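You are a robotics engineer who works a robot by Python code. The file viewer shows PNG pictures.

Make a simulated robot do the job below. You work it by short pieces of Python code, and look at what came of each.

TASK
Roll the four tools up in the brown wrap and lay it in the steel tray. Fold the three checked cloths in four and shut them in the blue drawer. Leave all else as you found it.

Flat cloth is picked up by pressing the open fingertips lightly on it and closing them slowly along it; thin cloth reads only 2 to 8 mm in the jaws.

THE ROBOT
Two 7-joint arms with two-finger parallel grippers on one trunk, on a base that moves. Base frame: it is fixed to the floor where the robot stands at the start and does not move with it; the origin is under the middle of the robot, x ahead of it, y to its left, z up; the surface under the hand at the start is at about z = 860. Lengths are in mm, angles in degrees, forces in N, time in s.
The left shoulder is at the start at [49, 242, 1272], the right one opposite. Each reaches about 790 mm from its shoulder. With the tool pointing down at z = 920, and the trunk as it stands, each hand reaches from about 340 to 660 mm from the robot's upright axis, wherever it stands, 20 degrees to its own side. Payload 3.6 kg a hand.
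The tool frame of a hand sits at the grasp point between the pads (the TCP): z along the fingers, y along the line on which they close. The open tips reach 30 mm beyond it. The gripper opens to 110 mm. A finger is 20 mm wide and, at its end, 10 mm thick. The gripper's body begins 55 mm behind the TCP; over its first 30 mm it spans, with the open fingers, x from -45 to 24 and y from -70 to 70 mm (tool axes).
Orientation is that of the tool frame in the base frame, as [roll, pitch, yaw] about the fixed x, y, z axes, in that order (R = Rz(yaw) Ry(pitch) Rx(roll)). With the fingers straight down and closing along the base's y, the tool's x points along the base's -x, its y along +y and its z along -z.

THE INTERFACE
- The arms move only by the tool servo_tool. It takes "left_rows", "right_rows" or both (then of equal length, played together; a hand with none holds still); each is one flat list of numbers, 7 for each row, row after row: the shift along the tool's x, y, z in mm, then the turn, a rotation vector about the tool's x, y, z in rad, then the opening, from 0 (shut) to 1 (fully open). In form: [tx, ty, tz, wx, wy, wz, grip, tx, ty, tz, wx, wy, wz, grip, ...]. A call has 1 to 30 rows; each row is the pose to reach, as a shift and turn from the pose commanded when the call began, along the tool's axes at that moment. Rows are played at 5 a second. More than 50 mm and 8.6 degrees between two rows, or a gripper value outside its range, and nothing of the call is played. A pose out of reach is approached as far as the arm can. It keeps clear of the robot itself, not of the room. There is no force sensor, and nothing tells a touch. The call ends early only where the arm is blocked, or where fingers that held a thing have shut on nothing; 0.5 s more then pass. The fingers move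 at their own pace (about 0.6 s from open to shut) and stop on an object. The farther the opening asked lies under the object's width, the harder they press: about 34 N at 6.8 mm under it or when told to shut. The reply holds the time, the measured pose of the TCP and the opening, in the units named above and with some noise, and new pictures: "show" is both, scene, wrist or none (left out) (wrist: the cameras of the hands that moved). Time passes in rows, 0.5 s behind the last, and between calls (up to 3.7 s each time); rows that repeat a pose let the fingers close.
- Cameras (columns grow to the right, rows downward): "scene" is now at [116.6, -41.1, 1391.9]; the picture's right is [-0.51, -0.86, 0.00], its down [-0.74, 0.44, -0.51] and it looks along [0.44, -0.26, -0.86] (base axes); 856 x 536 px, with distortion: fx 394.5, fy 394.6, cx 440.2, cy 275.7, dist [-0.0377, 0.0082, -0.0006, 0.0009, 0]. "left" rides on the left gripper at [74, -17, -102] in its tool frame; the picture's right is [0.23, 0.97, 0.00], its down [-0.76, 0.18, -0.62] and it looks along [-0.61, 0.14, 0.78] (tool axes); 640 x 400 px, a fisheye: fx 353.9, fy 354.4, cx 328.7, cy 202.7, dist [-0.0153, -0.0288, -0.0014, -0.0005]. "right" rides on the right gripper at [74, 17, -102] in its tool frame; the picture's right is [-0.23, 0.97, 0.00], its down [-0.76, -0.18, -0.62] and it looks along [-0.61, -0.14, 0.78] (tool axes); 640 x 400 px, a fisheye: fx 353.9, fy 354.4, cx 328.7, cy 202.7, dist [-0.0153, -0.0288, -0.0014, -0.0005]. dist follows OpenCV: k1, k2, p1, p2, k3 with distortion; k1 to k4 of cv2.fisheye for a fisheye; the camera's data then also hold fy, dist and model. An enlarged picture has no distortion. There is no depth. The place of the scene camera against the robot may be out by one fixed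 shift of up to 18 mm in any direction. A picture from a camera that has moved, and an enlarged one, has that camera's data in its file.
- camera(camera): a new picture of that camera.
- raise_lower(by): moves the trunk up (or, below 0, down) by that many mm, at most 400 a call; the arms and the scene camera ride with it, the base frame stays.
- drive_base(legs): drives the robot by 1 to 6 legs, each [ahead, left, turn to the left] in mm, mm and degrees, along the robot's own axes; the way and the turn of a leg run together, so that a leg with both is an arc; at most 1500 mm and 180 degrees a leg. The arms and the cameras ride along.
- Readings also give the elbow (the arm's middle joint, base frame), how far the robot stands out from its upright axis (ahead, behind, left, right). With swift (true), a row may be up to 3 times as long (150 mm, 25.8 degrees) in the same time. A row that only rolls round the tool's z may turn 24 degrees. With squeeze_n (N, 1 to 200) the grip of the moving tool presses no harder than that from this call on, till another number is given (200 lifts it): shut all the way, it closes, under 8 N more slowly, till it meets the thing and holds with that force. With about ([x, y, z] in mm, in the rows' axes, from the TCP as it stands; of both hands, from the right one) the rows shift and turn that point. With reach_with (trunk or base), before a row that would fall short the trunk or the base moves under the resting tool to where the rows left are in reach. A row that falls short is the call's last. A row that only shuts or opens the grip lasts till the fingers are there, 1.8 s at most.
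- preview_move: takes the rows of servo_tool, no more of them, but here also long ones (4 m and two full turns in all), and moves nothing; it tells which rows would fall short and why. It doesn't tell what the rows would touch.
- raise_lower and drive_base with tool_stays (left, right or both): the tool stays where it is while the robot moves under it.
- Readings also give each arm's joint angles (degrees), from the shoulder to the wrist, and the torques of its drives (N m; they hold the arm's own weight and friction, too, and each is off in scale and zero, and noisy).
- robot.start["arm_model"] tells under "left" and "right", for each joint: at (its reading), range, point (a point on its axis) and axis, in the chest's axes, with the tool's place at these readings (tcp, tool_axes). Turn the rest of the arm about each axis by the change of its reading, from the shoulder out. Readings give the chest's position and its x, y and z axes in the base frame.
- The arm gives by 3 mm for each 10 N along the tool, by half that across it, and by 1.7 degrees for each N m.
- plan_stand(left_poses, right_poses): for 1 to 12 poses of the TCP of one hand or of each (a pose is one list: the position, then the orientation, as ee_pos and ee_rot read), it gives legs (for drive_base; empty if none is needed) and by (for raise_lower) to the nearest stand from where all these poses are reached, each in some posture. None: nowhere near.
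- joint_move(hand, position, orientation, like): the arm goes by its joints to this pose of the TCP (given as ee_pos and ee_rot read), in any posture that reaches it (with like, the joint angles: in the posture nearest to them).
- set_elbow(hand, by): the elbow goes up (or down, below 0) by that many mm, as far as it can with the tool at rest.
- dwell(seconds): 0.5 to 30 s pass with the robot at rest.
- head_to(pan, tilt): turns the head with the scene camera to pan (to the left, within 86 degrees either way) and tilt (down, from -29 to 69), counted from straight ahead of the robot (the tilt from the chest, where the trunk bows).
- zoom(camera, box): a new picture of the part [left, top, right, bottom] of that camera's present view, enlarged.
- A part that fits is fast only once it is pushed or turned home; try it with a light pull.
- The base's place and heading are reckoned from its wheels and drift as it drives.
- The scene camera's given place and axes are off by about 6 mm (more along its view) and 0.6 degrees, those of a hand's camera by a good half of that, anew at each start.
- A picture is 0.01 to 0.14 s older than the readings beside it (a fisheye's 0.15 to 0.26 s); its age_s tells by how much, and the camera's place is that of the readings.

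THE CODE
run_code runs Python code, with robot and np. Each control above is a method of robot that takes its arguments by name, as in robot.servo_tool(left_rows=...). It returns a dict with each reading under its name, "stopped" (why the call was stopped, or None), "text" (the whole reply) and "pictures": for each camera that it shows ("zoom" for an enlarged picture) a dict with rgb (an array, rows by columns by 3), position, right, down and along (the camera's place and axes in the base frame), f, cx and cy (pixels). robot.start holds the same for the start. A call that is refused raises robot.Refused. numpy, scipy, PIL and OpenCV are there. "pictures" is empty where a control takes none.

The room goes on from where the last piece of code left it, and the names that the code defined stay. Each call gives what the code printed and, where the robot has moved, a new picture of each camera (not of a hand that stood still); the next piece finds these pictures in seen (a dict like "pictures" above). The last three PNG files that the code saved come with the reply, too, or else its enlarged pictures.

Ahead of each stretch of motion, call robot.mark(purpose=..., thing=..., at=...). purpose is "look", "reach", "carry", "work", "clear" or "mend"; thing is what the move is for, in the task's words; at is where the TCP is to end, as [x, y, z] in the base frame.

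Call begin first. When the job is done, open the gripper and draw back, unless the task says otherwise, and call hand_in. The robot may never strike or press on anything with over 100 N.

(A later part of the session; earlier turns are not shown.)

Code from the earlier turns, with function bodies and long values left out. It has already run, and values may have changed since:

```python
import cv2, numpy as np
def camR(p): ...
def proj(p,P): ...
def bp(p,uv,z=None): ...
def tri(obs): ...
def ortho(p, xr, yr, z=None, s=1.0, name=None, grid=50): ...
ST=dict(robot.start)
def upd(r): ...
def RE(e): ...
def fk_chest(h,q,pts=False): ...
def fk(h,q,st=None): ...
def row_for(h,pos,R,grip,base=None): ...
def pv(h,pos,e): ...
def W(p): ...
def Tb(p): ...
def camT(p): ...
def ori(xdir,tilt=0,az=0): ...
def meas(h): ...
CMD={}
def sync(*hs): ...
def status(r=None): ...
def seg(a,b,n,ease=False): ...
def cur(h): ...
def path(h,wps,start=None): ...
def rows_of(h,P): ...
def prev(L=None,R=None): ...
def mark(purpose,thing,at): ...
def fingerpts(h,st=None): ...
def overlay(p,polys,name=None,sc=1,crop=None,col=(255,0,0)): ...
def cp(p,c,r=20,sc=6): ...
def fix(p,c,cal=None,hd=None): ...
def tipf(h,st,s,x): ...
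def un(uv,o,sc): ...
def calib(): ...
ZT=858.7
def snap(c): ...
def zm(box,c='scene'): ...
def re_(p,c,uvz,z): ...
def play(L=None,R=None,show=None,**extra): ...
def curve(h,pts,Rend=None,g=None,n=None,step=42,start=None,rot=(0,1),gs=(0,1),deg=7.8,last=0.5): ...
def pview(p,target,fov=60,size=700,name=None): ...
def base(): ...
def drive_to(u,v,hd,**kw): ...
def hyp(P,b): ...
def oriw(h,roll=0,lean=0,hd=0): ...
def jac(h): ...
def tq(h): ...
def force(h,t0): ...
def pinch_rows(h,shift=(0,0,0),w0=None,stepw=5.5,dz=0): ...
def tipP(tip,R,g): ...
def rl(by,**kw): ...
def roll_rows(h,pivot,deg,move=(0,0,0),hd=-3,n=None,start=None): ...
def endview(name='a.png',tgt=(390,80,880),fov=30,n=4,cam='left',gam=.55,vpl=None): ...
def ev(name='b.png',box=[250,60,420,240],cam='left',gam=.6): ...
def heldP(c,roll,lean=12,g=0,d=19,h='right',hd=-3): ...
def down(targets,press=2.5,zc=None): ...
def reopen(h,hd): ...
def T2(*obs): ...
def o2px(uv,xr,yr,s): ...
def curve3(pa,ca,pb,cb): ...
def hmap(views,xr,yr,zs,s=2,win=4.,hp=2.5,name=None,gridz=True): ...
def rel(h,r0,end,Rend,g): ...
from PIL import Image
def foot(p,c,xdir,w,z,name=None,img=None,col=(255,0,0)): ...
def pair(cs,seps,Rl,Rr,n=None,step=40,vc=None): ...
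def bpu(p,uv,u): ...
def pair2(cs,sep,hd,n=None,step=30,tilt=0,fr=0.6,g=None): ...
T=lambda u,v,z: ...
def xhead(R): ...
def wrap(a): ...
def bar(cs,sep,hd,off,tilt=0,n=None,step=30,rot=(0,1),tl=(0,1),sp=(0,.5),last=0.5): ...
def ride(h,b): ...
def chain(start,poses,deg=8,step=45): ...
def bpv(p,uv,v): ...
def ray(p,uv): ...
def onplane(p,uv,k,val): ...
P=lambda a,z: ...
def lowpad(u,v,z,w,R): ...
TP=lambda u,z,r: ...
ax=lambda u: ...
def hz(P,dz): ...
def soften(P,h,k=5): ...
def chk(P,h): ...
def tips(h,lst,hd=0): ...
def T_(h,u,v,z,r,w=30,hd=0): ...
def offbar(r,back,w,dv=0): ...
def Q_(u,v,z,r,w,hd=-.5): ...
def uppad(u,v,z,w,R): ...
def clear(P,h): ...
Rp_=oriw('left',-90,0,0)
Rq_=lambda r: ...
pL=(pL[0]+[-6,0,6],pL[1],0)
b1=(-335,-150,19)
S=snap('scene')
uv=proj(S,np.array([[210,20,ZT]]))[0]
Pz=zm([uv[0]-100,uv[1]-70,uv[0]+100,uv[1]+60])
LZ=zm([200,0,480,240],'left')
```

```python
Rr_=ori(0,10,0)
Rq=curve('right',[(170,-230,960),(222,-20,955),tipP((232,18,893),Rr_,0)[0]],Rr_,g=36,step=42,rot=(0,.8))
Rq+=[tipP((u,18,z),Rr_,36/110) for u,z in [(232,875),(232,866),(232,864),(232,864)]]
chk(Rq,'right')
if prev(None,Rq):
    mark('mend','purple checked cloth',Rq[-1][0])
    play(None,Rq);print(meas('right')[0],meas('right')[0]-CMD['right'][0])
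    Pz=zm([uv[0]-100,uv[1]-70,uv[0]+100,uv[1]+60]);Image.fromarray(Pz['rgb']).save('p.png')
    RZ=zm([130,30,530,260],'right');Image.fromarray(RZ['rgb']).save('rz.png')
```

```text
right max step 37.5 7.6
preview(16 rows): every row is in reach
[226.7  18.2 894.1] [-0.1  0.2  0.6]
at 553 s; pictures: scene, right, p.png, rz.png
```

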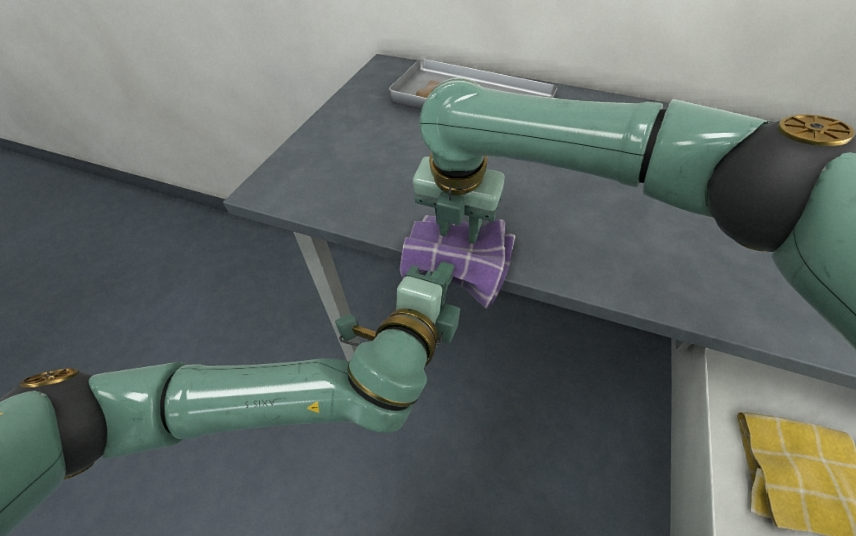

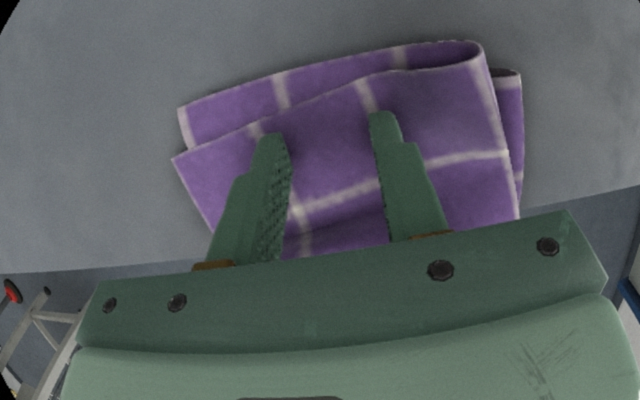

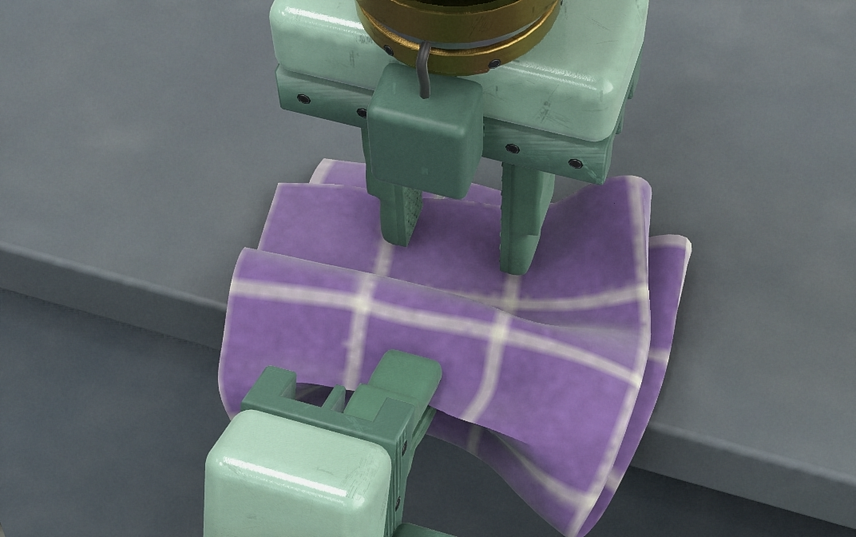

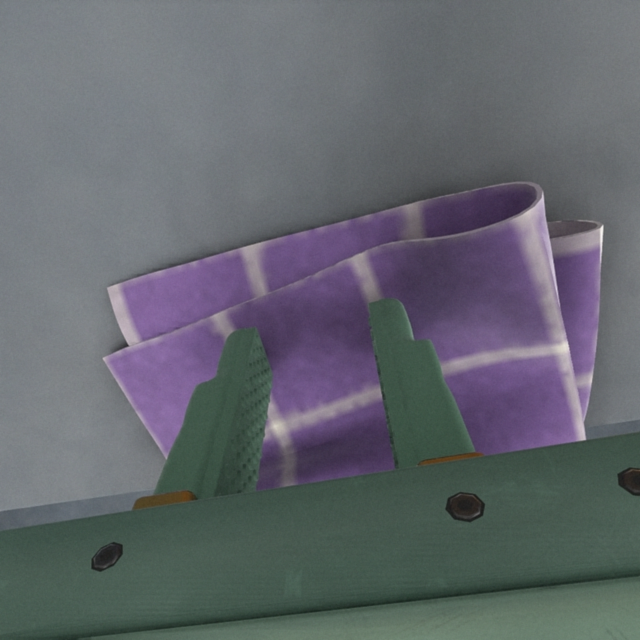

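```python
Rq=[tipP((u,18,865.6),Rr_,36/110) for u in (234,240,246,249)]
mark('mend','purple checked cloth',Rq[-1][0])
play(None,Rq);print(meas('right')[0],meas('right')[0]-CMD['right'][0],ST['left_grip_width'])
Pz=zm([uv[0]-100,uv[1]-70,uv[0]+100,uv[1]+60]);Image.fromarray(Pz['rgb']).save('p.png')
RZ=zm([130,30,530,260],'right');Image.fromarray(RZ['rgb']).save('rz.png')
LZ=zm([200,0,480,240],'left');Image.fromarray(LZ['rgb']).save('lz.png')
```

```text
[242.9  18.5 895.2] [-0.9  0.5  0.1] 2.5
at 554 s; pictures: scene, right, p.png, rz.png, lz.png
```

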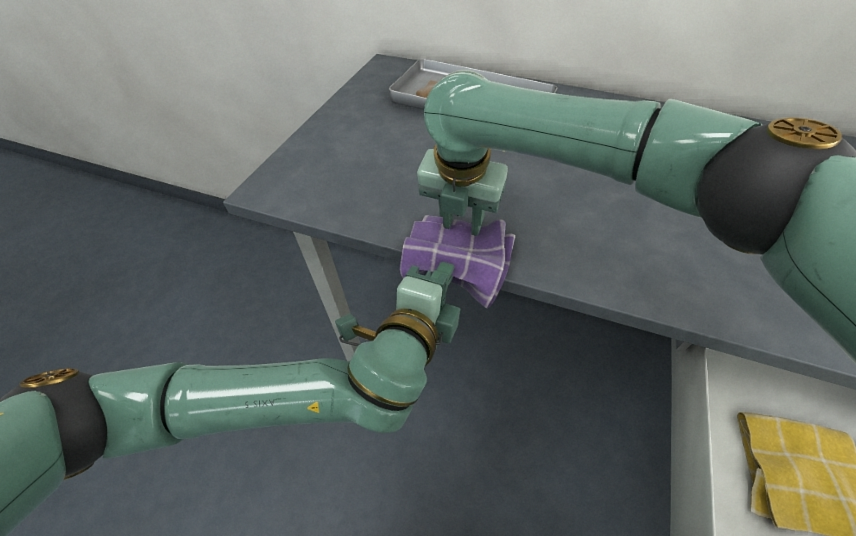

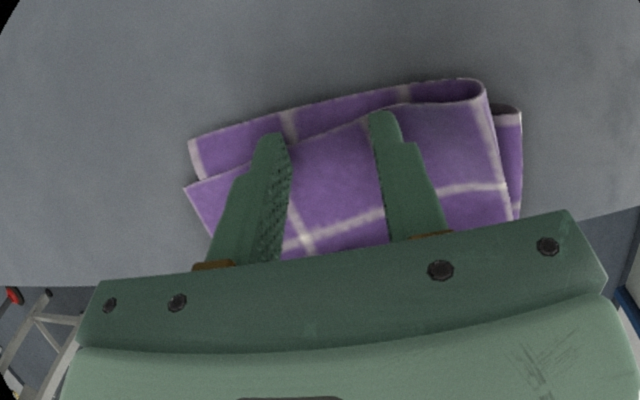

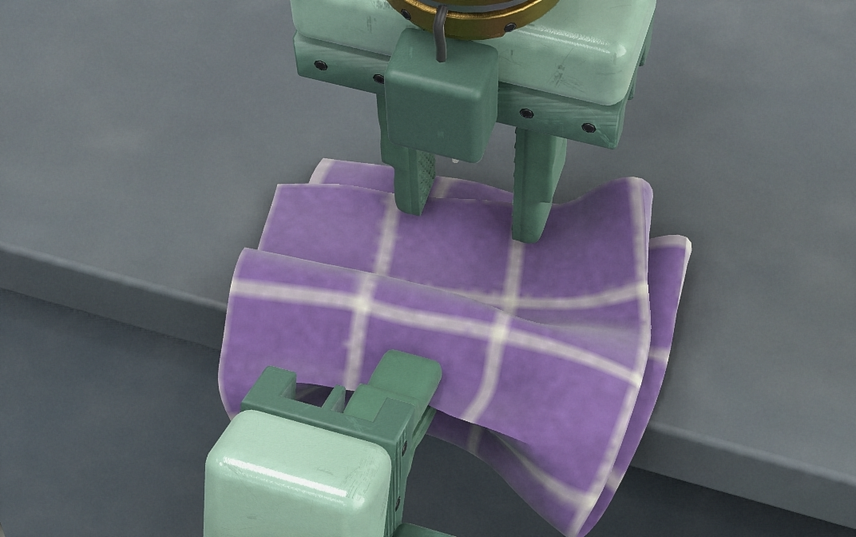

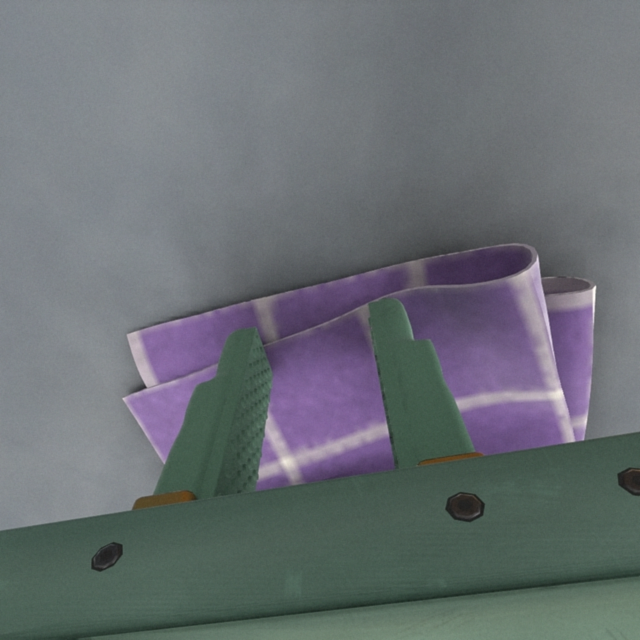

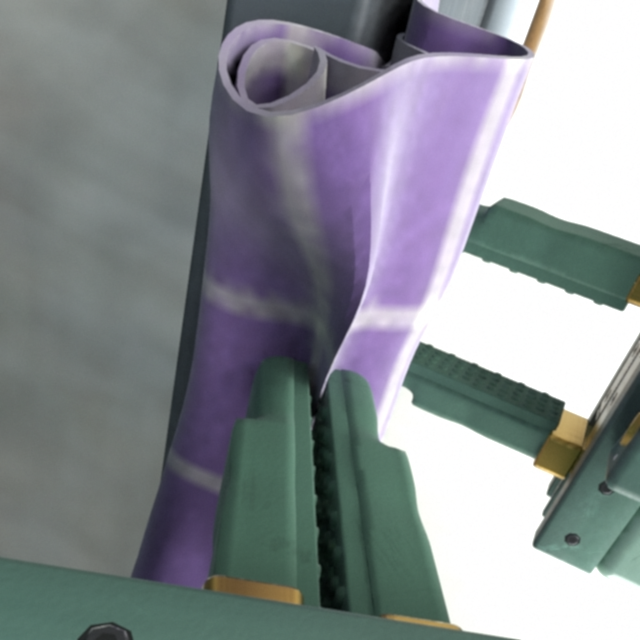

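```python
Rq=[tipP((u,18,z),Rr_,36/110) for u,z in [(245,864),(244,861.3),(244,861.3),(250,861.3),(257,861.3),(264,861.3),(270,861.3)]]
mark('mend','purple checked cloth',Rq[-1][0])
play(None,Rq);print(meas('right')[0],meas('right')[0]-CMD['right'][0],ST['left_grip_width'])
Pz=zm([uv[0]-100,uv[1]-70,uv[0]+100,uv[1]+60]);Image.fromarray(Pz['rgb']).save('p.png')
RZ=zm([130,30,530,260],'right');Image.fromarray(RZ['rgb']).save('rz.png')
LZ=zm([200,0,480,240],'left');Image.fromarray(LZ['rgb']).save('lz.png')
```

```text
[264.   18.7 893.4] [-0.8  0.7  2.6] 2.5
at 556 s; pictures: scene, right, p.png, rz.png, lz.png
```

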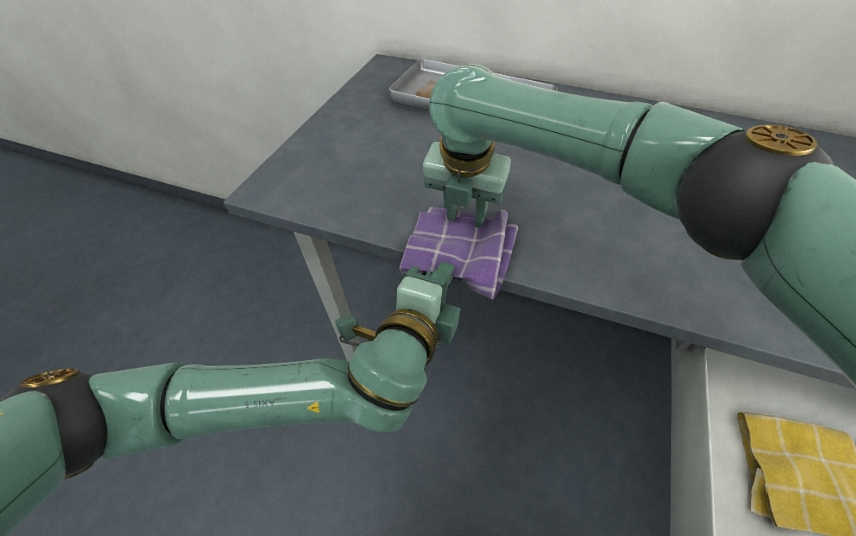

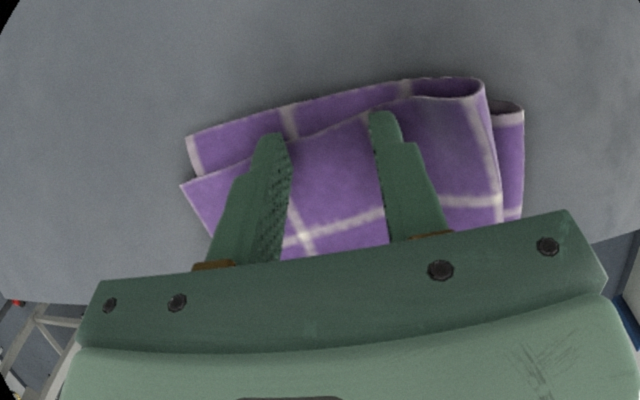

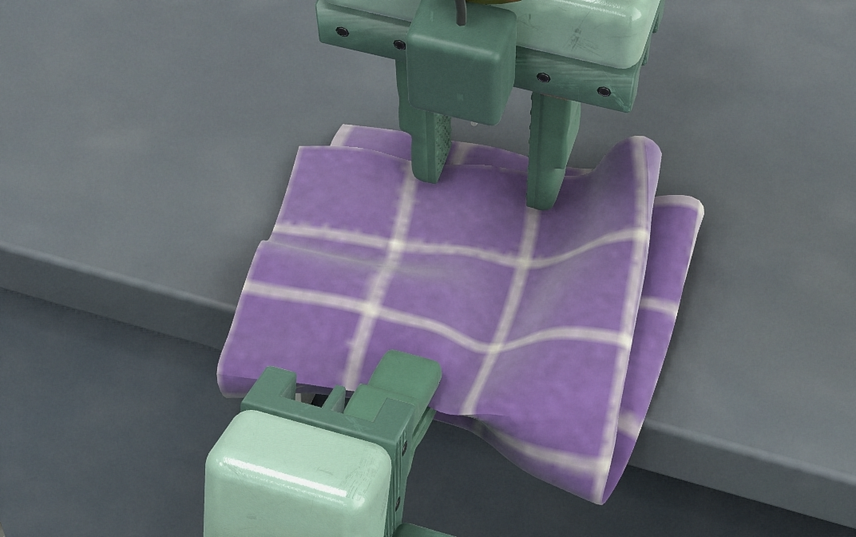

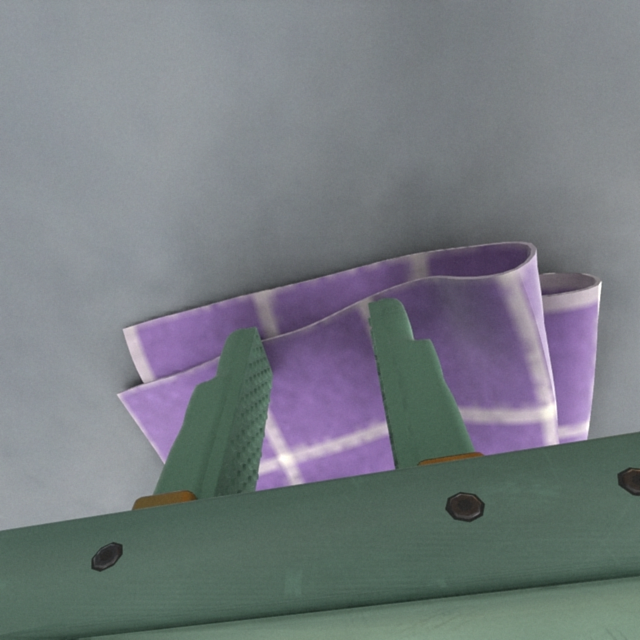

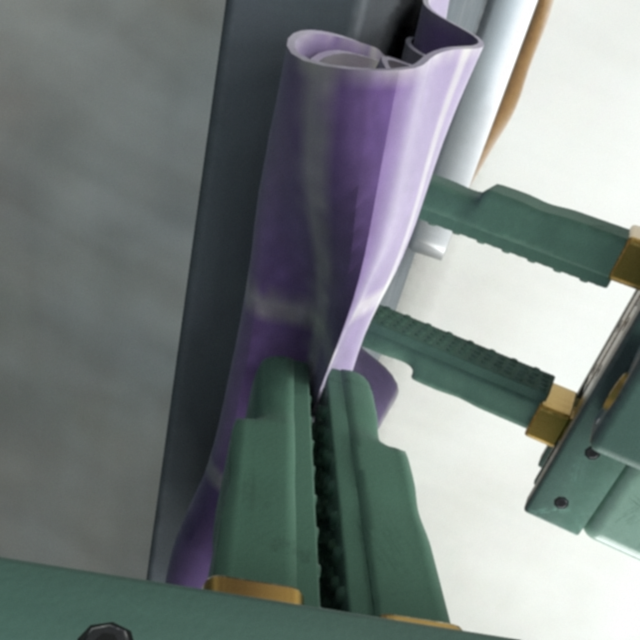

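```python
p0,R0_,_=cur('left')
pre=lowpad(130,18,828,60,Rp_)
Lq=[(p0+[-2,0,0],R0_,14/110),(p0+[-12,0,-1],Rq_(-76),30/110),(p0+[-26,0,-7],Rq_(-82),46/110),(pre[0]+[0,0,4],Rq_(-88),58/110),pre]
chk(Lq,'left')
if prev(Lq,None):
    mark('mend','purple checked cloth',pre[0])
    play(Lq,None);status()
    Pz=zm([uv[0]-100,uv[1]-70,uv[0]+100,uv[1]+60]);Image.fromarray(Pz['rgb']).save('p.png')
    LZ=zm([190,0,470,240],'left');Image.fromarray(LZ['rgb']).save('lz.png')
```

```text
left max step 15.2 6.0
preview(5 rows): every row is in reach
left tcp [ 99.7  18.8 857.7] d [-0.3  0.8 -0.3] x [0.0, 1.0, 0.01] z [1.0, -0.0, 0.0] grip 60.8 
   q [43.6, 27.2, -90.7, 104.2, -38.8, -76.1, 33.4] tq [8.14, 1.27, 4.5, 4.55, -1.17, -0.46, 0.17] elb [-227.5  261.3  937.1]
right tcp [263.8  18.7 893.3] d [-1.   0.7  2.5] x [0.99, 0.0, 0.17] z [0.17, 0.0, -0.99] grip 35.0 
   q [90.6, 0.3, -95.0, 48.1, 105.2, -91.9, -83.5] tq [16.09, -0.03, 4.24, -1.18, -0.16, 0.05, 0.04] elb [  95.4 -232.9 1129.2]
base [-339.1 -158.6] 19.1 chest [-285.  -137.6 1179.1] bow 8.9 t 558.1 out [700.0, 320.0, 410.0, 300.0] stopped None
at 558 s; pictures: scene, left, p.png, lz.png
```

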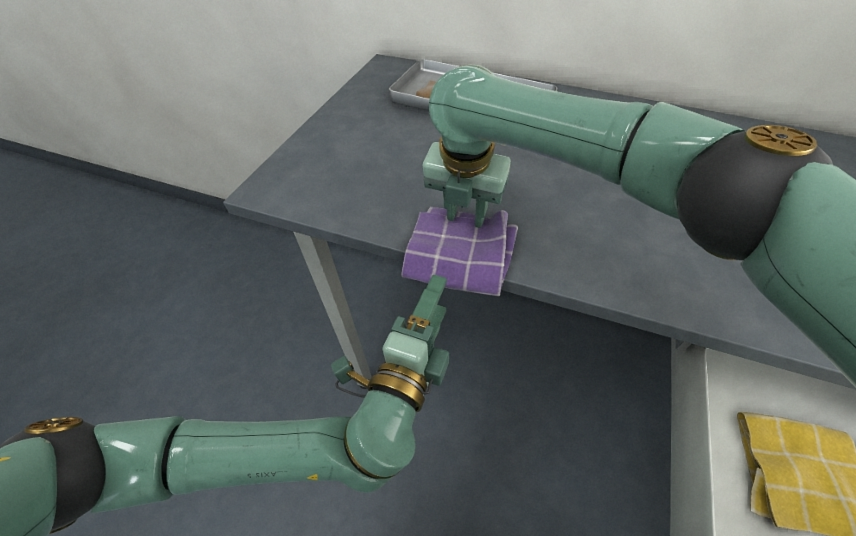

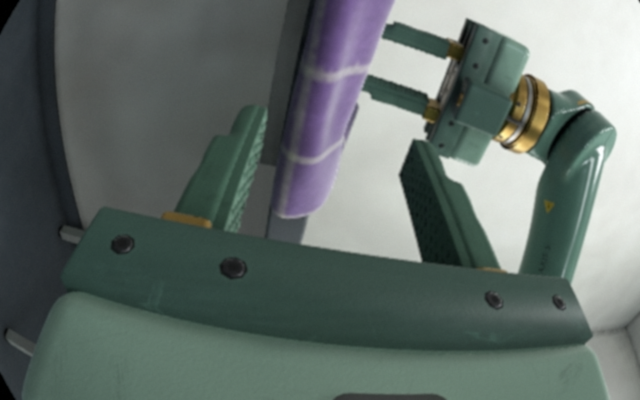

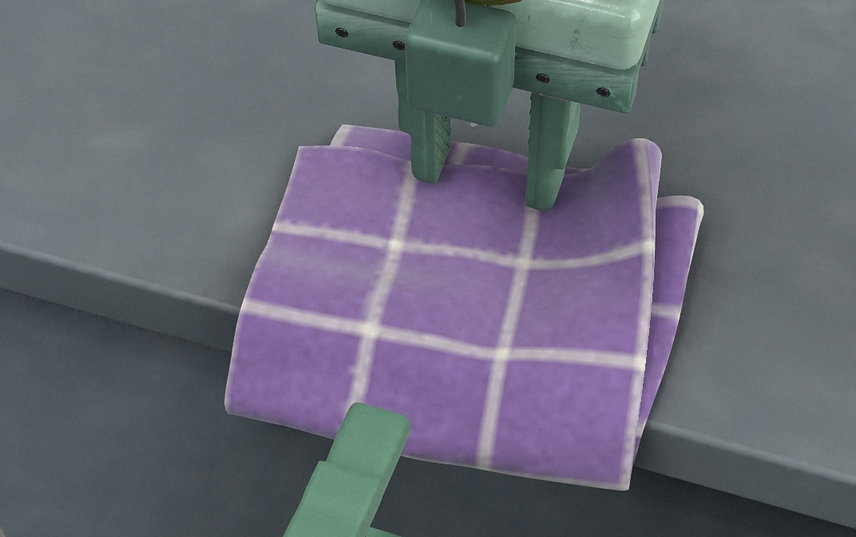

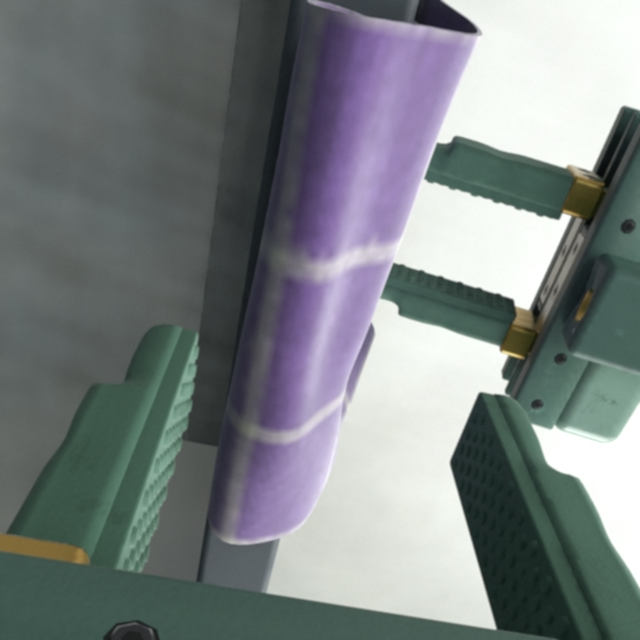

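```python
Rq=[tipP((u,18,861.3),Rr_,36/110) for u in (274,280,286,292,292,292,292)]
Lq=[lowpad(u,19,z,w,Rp_) for u,z,w in [(148,828,60),(164,829,60),(171,832,60),(171,838,58),(171,845,54),(171,852,49),(171,857,45)]]
if prev(Lq,Rq):
    mark('mend','purple checked cloth',Lq[-1][0])
    play(Lq,Rq);status()
    Pz=zm([uv[0]-100,uv[1]-70,uv[0]+100,uv[1]+60]);Image.fromarray(Pz['rgb']).save('p.png')
    LZ=zm([190,0,470,240],'left');Image.fromarray(LZ['rgb']).save('lz.png')
```

```text
preview(7 rows): every row is in reach
left tcp [140.9  20.  879.4] d [-0.1  1.  -0.1] x [0.0, 1.0, 0.0] z [1.0, -0.0, 0.0] grip 44.8 
   q [48.8, 24.7, -88.9, 101.5, -33.8, -73.0, 30.9] tq [9.48, 0.93, 5.64, 4.2, -1.08, -0.54, 0.11] elb [-199.8  257.1  948. ]
right tcp [285.1  18.4 893.4] d [-1.7  0.4  2.6] x [0.99, 0.0, 0.17] z [0.17, 0.0, -0.99] grip 35.0 
   q [90.1, -3.3, -93.3, 37.5, 105.2, -91.2, -91.0] tq [16.72, 0.54, 3.66, -0.91, -0.2, 0.0, 0.07] elb [  86.7 -215.  1126.1]
base [-339.1 -158.6] 19.1 chest [-284.8 -137.5 1178. ] bow 8.9 t 559.8 out [720.0, 320.0, 400.0, 300.0] stopped None
at 560 s; pictures: scene, right, left, p.png, lz.png
```

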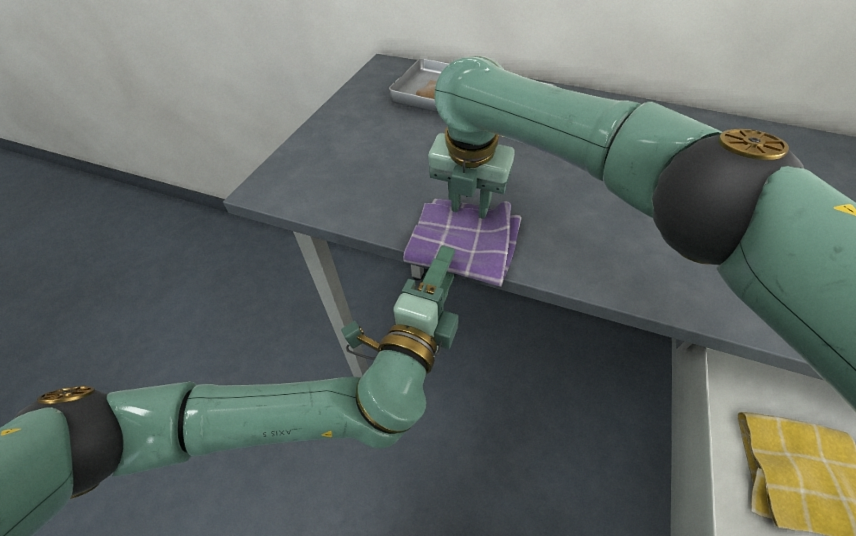

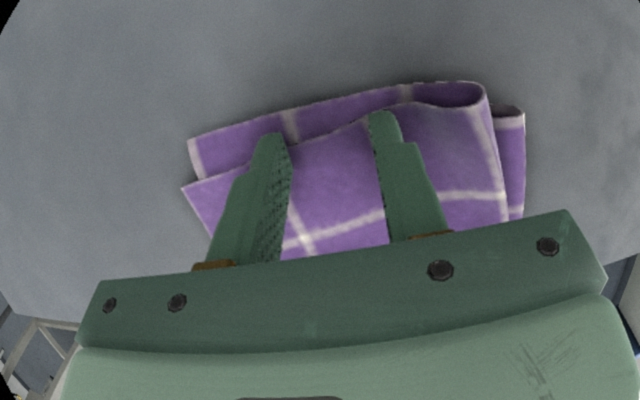

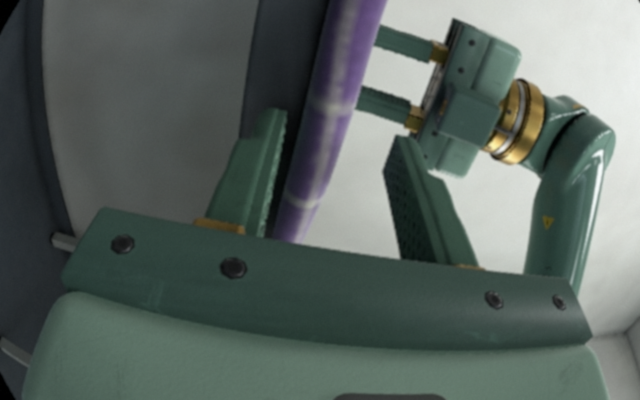

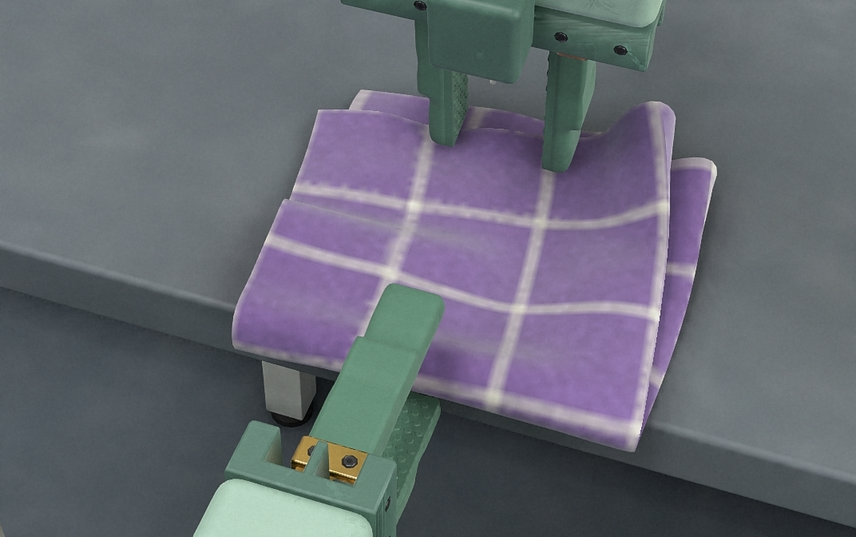

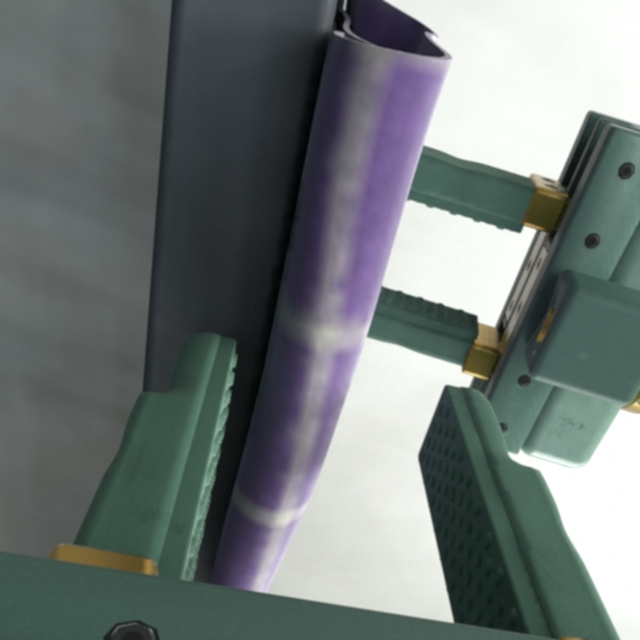

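```python
Rq=[tipP((u,18,861.3),Rr_,36/110) for u in (288,282,276,270,265,265)]
Lq=[lowpad(172,19,858.5,40,Rp_)]*6
mark('mend','purple checked cloth',Rq[-1][0])
play(Lq,Rq);status()
Pz=zm([uv[0]-100,uv[1]-70,uv[0]+100,uv[1]+60]);Image.fromarray(Pz['rgb']).save('p.png')
LZ=zm([190,0,470,240],'left');Image.fromarray(LZ['rgb']).save('lz.png')
```

```text
left tcp [142.1  19.3 878.3] d [ 0.1  0.3 -0.2] x [0.0, 1.0, 0.0] z [1.0, -0.0, 0.0] grip 39.8 
   q [48.8, 24.5, -89.0, 101.0, -34.1, -72.8, 31.2] tq [9.21, 0.21, 5.22, 4.72, -1.09, -0.55, 0.18] elb [-198.9  256.   948.9]
right tcp [259.9  18.  893.4] d [ 0.1 -0.   2.6] x [0.98, -0.0, 0.18] z [0.18, 0.0, -0.98] grip 35.0 
   q [91.7, 1.1, -97.3, 50.6, 106.3, -90.8, -82.0] tq [15.84, -0.18, 4.54, -1.02, 0.31, -0.08, 0.0] elb [  97.6 -236.3 1133.1]
base [-339.1 -158.6] 19.1 chest [-284.7 -137.6 1178.4] bow 8.9 t 561.1 out [690.0, 320.0, 400.0, 300.0] stopped None
at 561 s; pictures: scene, right, left, p.png, lz.png
```

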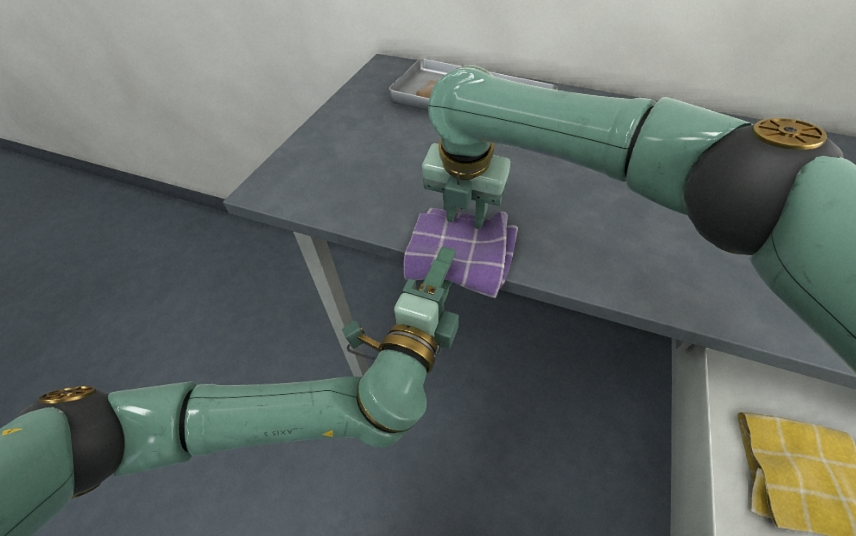

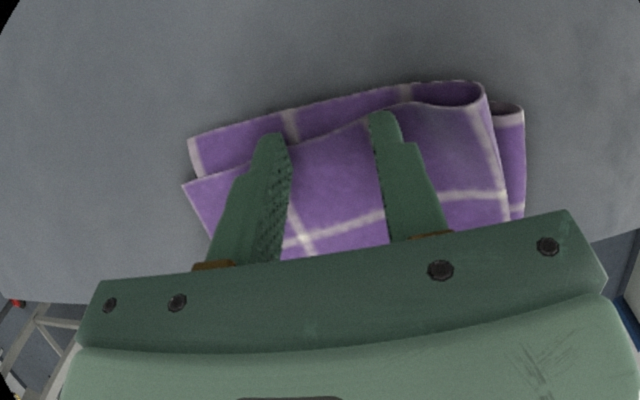

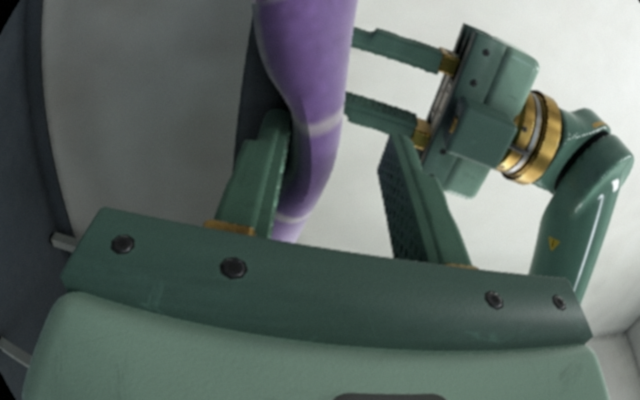

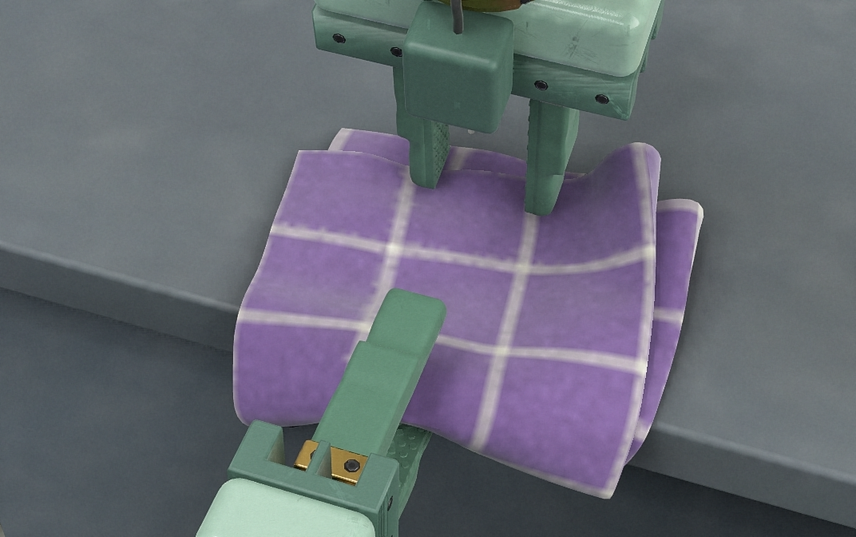

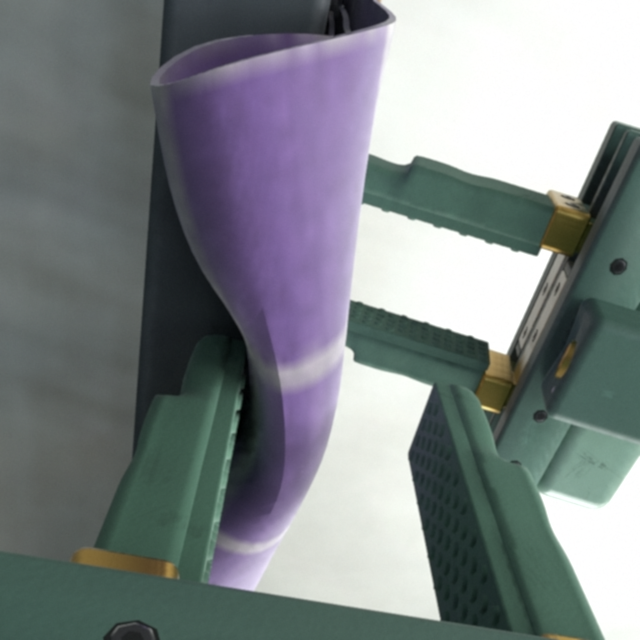

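```python
LZ=zm([300,-60,420,40],'left') if 0 else zm([290,0,420,50],'left');Image.fromarray(LZ['rgb']).save('lz.png')
Pz2=zm([395,215,475,295]);Image.fromarray(Pz2['rgb']).save('p.png')
RZ=zm([160,110,300,260],'right');Image.fromarray(RZ['rgb']).save('rz.png')
```

```text
at 561 s; pictures: lz.png, p.png, rz.png
```

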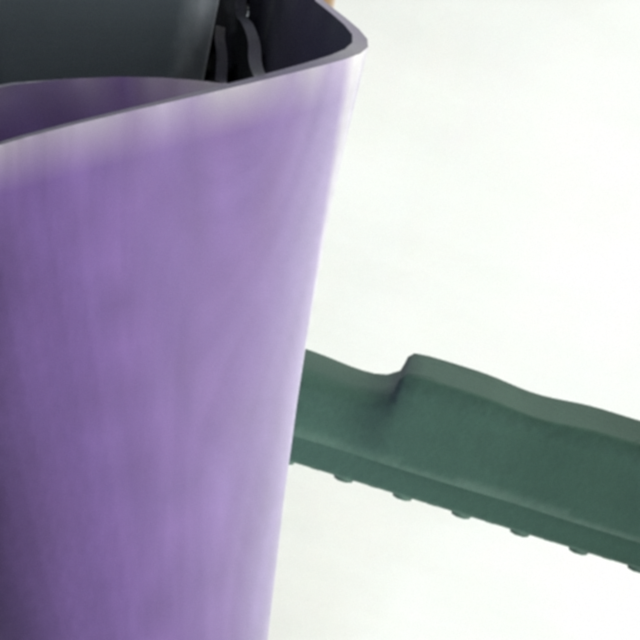

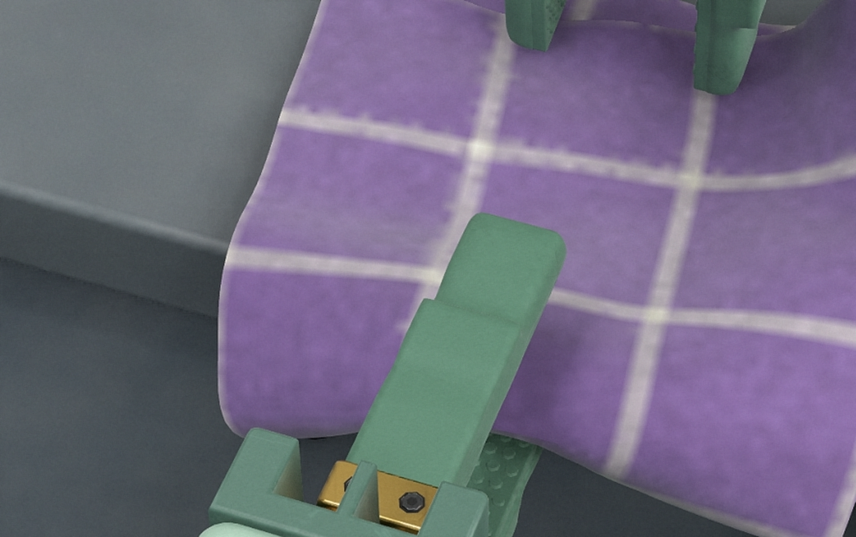

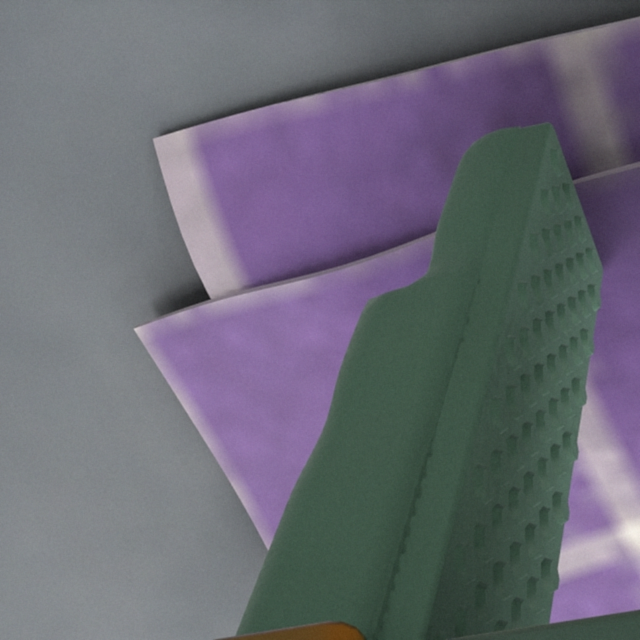

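```python
Lq=[lowpad(172,19,859,26,Rp_),lowpad(172,19,860,13,Rp_)]+[lowpad(172,19,863.5,0,Rp_)]*3
mark('reach','purple checked cloth',Lq[-1][0])
play(Lq,None);status()
Pz=zm([uv[0]-100,uv[1]-70,uv[0]+100,uv[1]+60]);Image.fromarray(Pz['rgb']).save('p.png')
LZ=zm([190,0,470,240],'left');Image.fromarray(LZ['rgb']).save('lz.png')
```

```text
left tcp [142.2  20.2 863.2] d [ 0.2  1.2 -0.3] x [0.0, 1.0, 0.0] z [1.0, -0.0, 0.0] grip 6.5 
   q [47.8, 23.8, -89.4, 98.1, -36.6, -72.0, 33.4] tq [9.29, 0.41, 4.99, 4.33, -1.0, -0.58, 0.08] elb [-201.   252.5  943.9]
right tcp [259.8  18.  893.3] d [ 0.  -0.   2.5] x [0.98, -0.0, 0.17] z [0.17, 0.0, -0.98] grip 35.0 
   q [91.7, 1.0, -97.3, 50.4, 106.4, -90.8, -82.1] tq [15.38, -0.48, 4.85, -0.87, 0.24, -0.06, 0.06] elb [  97.6 -236.3 1133.1]
base [-339.1 -158.6] 19.1 chest [-284.7 -137.5 1178.4] bow 8.9 t 562.5 out [690.0, 320.0, 400.0, 300.0] stopped None
at 563 s; pictures: scene, left, p.png, lz.png
```

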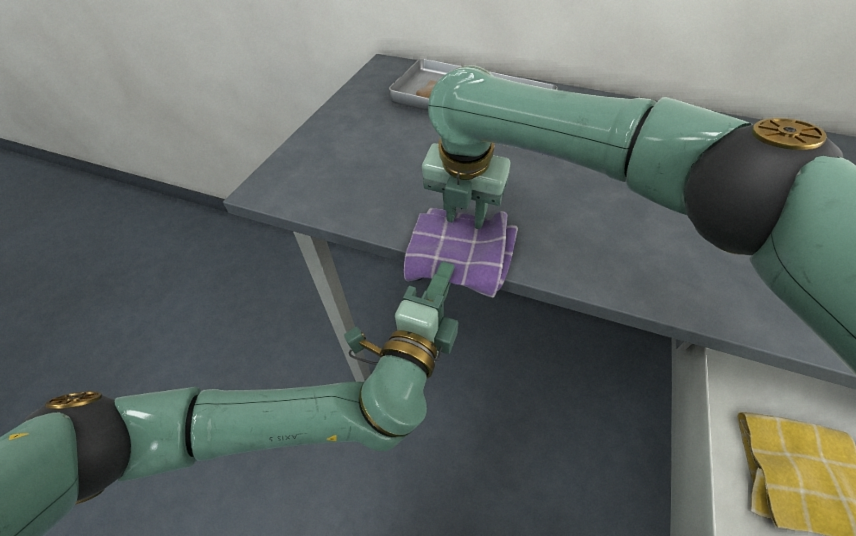

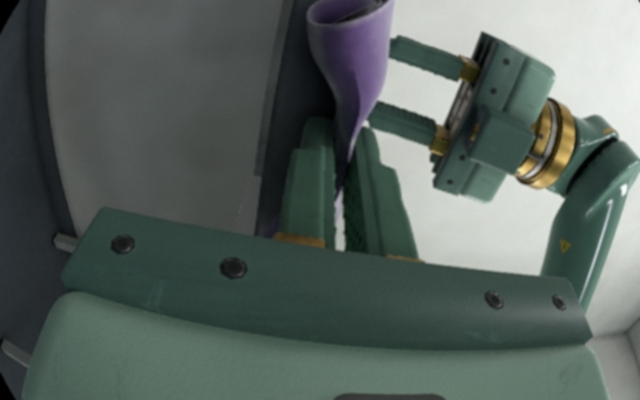

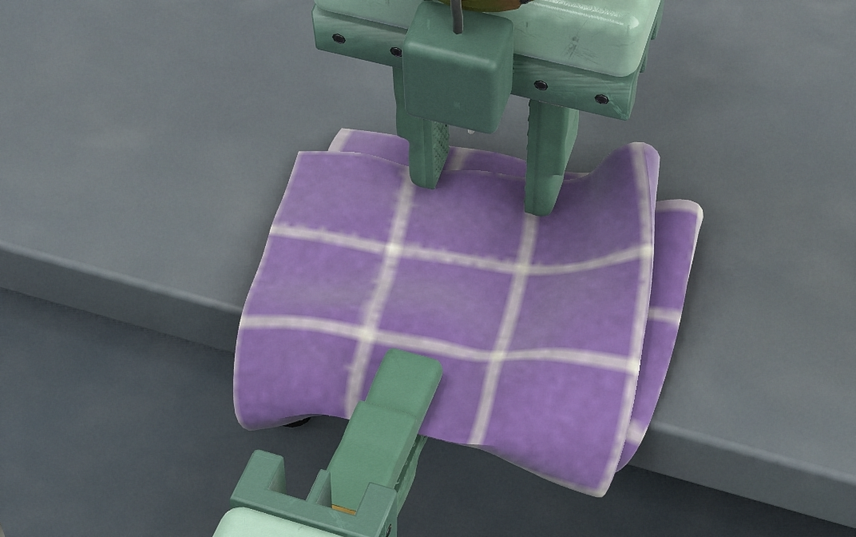

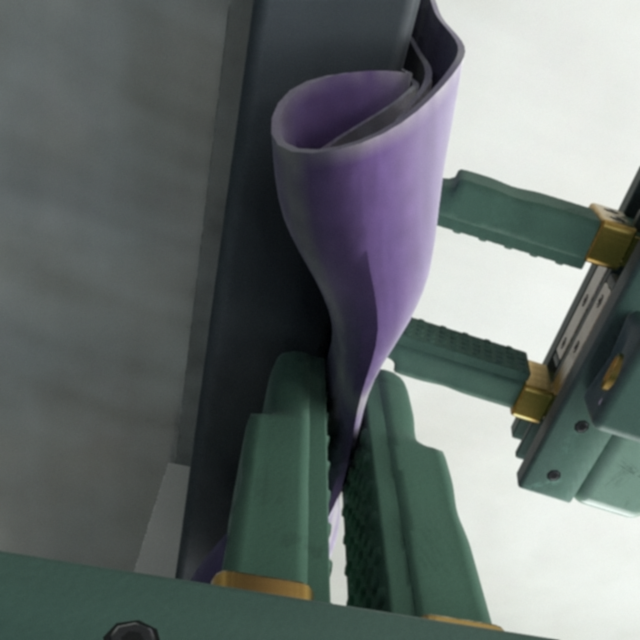

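```python
pr=cur('right')[0]
Rq=[(pr+[0,0,14],Rr_,36/110)]
Rq+=curve('right',[(255,10,950),(210,-130,965),(112,-315,930)],oriw('right',-3,0,18.5),g=30,step=42,start=Rq[-1],rot=(.1,1))
Lq=[cur('left')]*2+[T_('left',u,19,z,r,0) for u,z,r in [(171.5,868,-86),(171,873,-80),(170,878,-74),(169,882,-68),(168,884,-64)]]
chk(Lq,'left');chk(Rq,'right')
if prev(Lq,Rq):
    mark('carry','purple checked cloth',Lq[-1][0])
    play(Lq,Rq)
    b1=(-452,-398,0);print(ride('right',b1)[0])
    drive_to(*b1,tool_stays='left');status()
    S=snap('scene')
    Pz=zm([130,145,280,255]);Image.fromarray(Pz['rgb']).save('p.png')
    LZ=zm([190,0,470,240],'left');Image.fromarray(LZ['rgb']).save('lz.png')
```

```text
left max step 8.1 6.0
right max step 37.4 7.5
preview(12 rows): every row is in reach
[ -77.  -693.4  930. ]
left tcp [138.8  25.7 897.5] d [0. 0. 0.] x [-0.0, 1.0, 0.0] z [0.9, 0.0, -0.44] grip 6.2 
   q [58.4, 70.8, -76.1, 99.8, 5.4, -32.8, 6.4] tq [9.01, 8.26, 6.7, 1.14, -0.63, -0.19, 0.13] elb [-274.3  134.7 1095.9]
right tcp [ -75.4 -687.9  930.5] d [0. 0. 0.] x [0.0, -1.0, -0.0] z [0.05, 0.0, -1.0] grip 29.2 
   q [106.5, 71.7, -110.5, 132.4, 107.2, -91.9, -0.7] tq [8.77, -0.64, 6.39, -0.59, -0.15, -0.05, -0.01] elb [-245.9 -921.  1181.1]
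base [-450.4 -390.1] 0.7 chest [-393.1 -393.2 1178.1] bow 8.9 t 571.8 out [620.0, 320.0, 590.0, 600.0] stopped None
at 572 s; pictures: scene, right, left, p.png, lz.png
```

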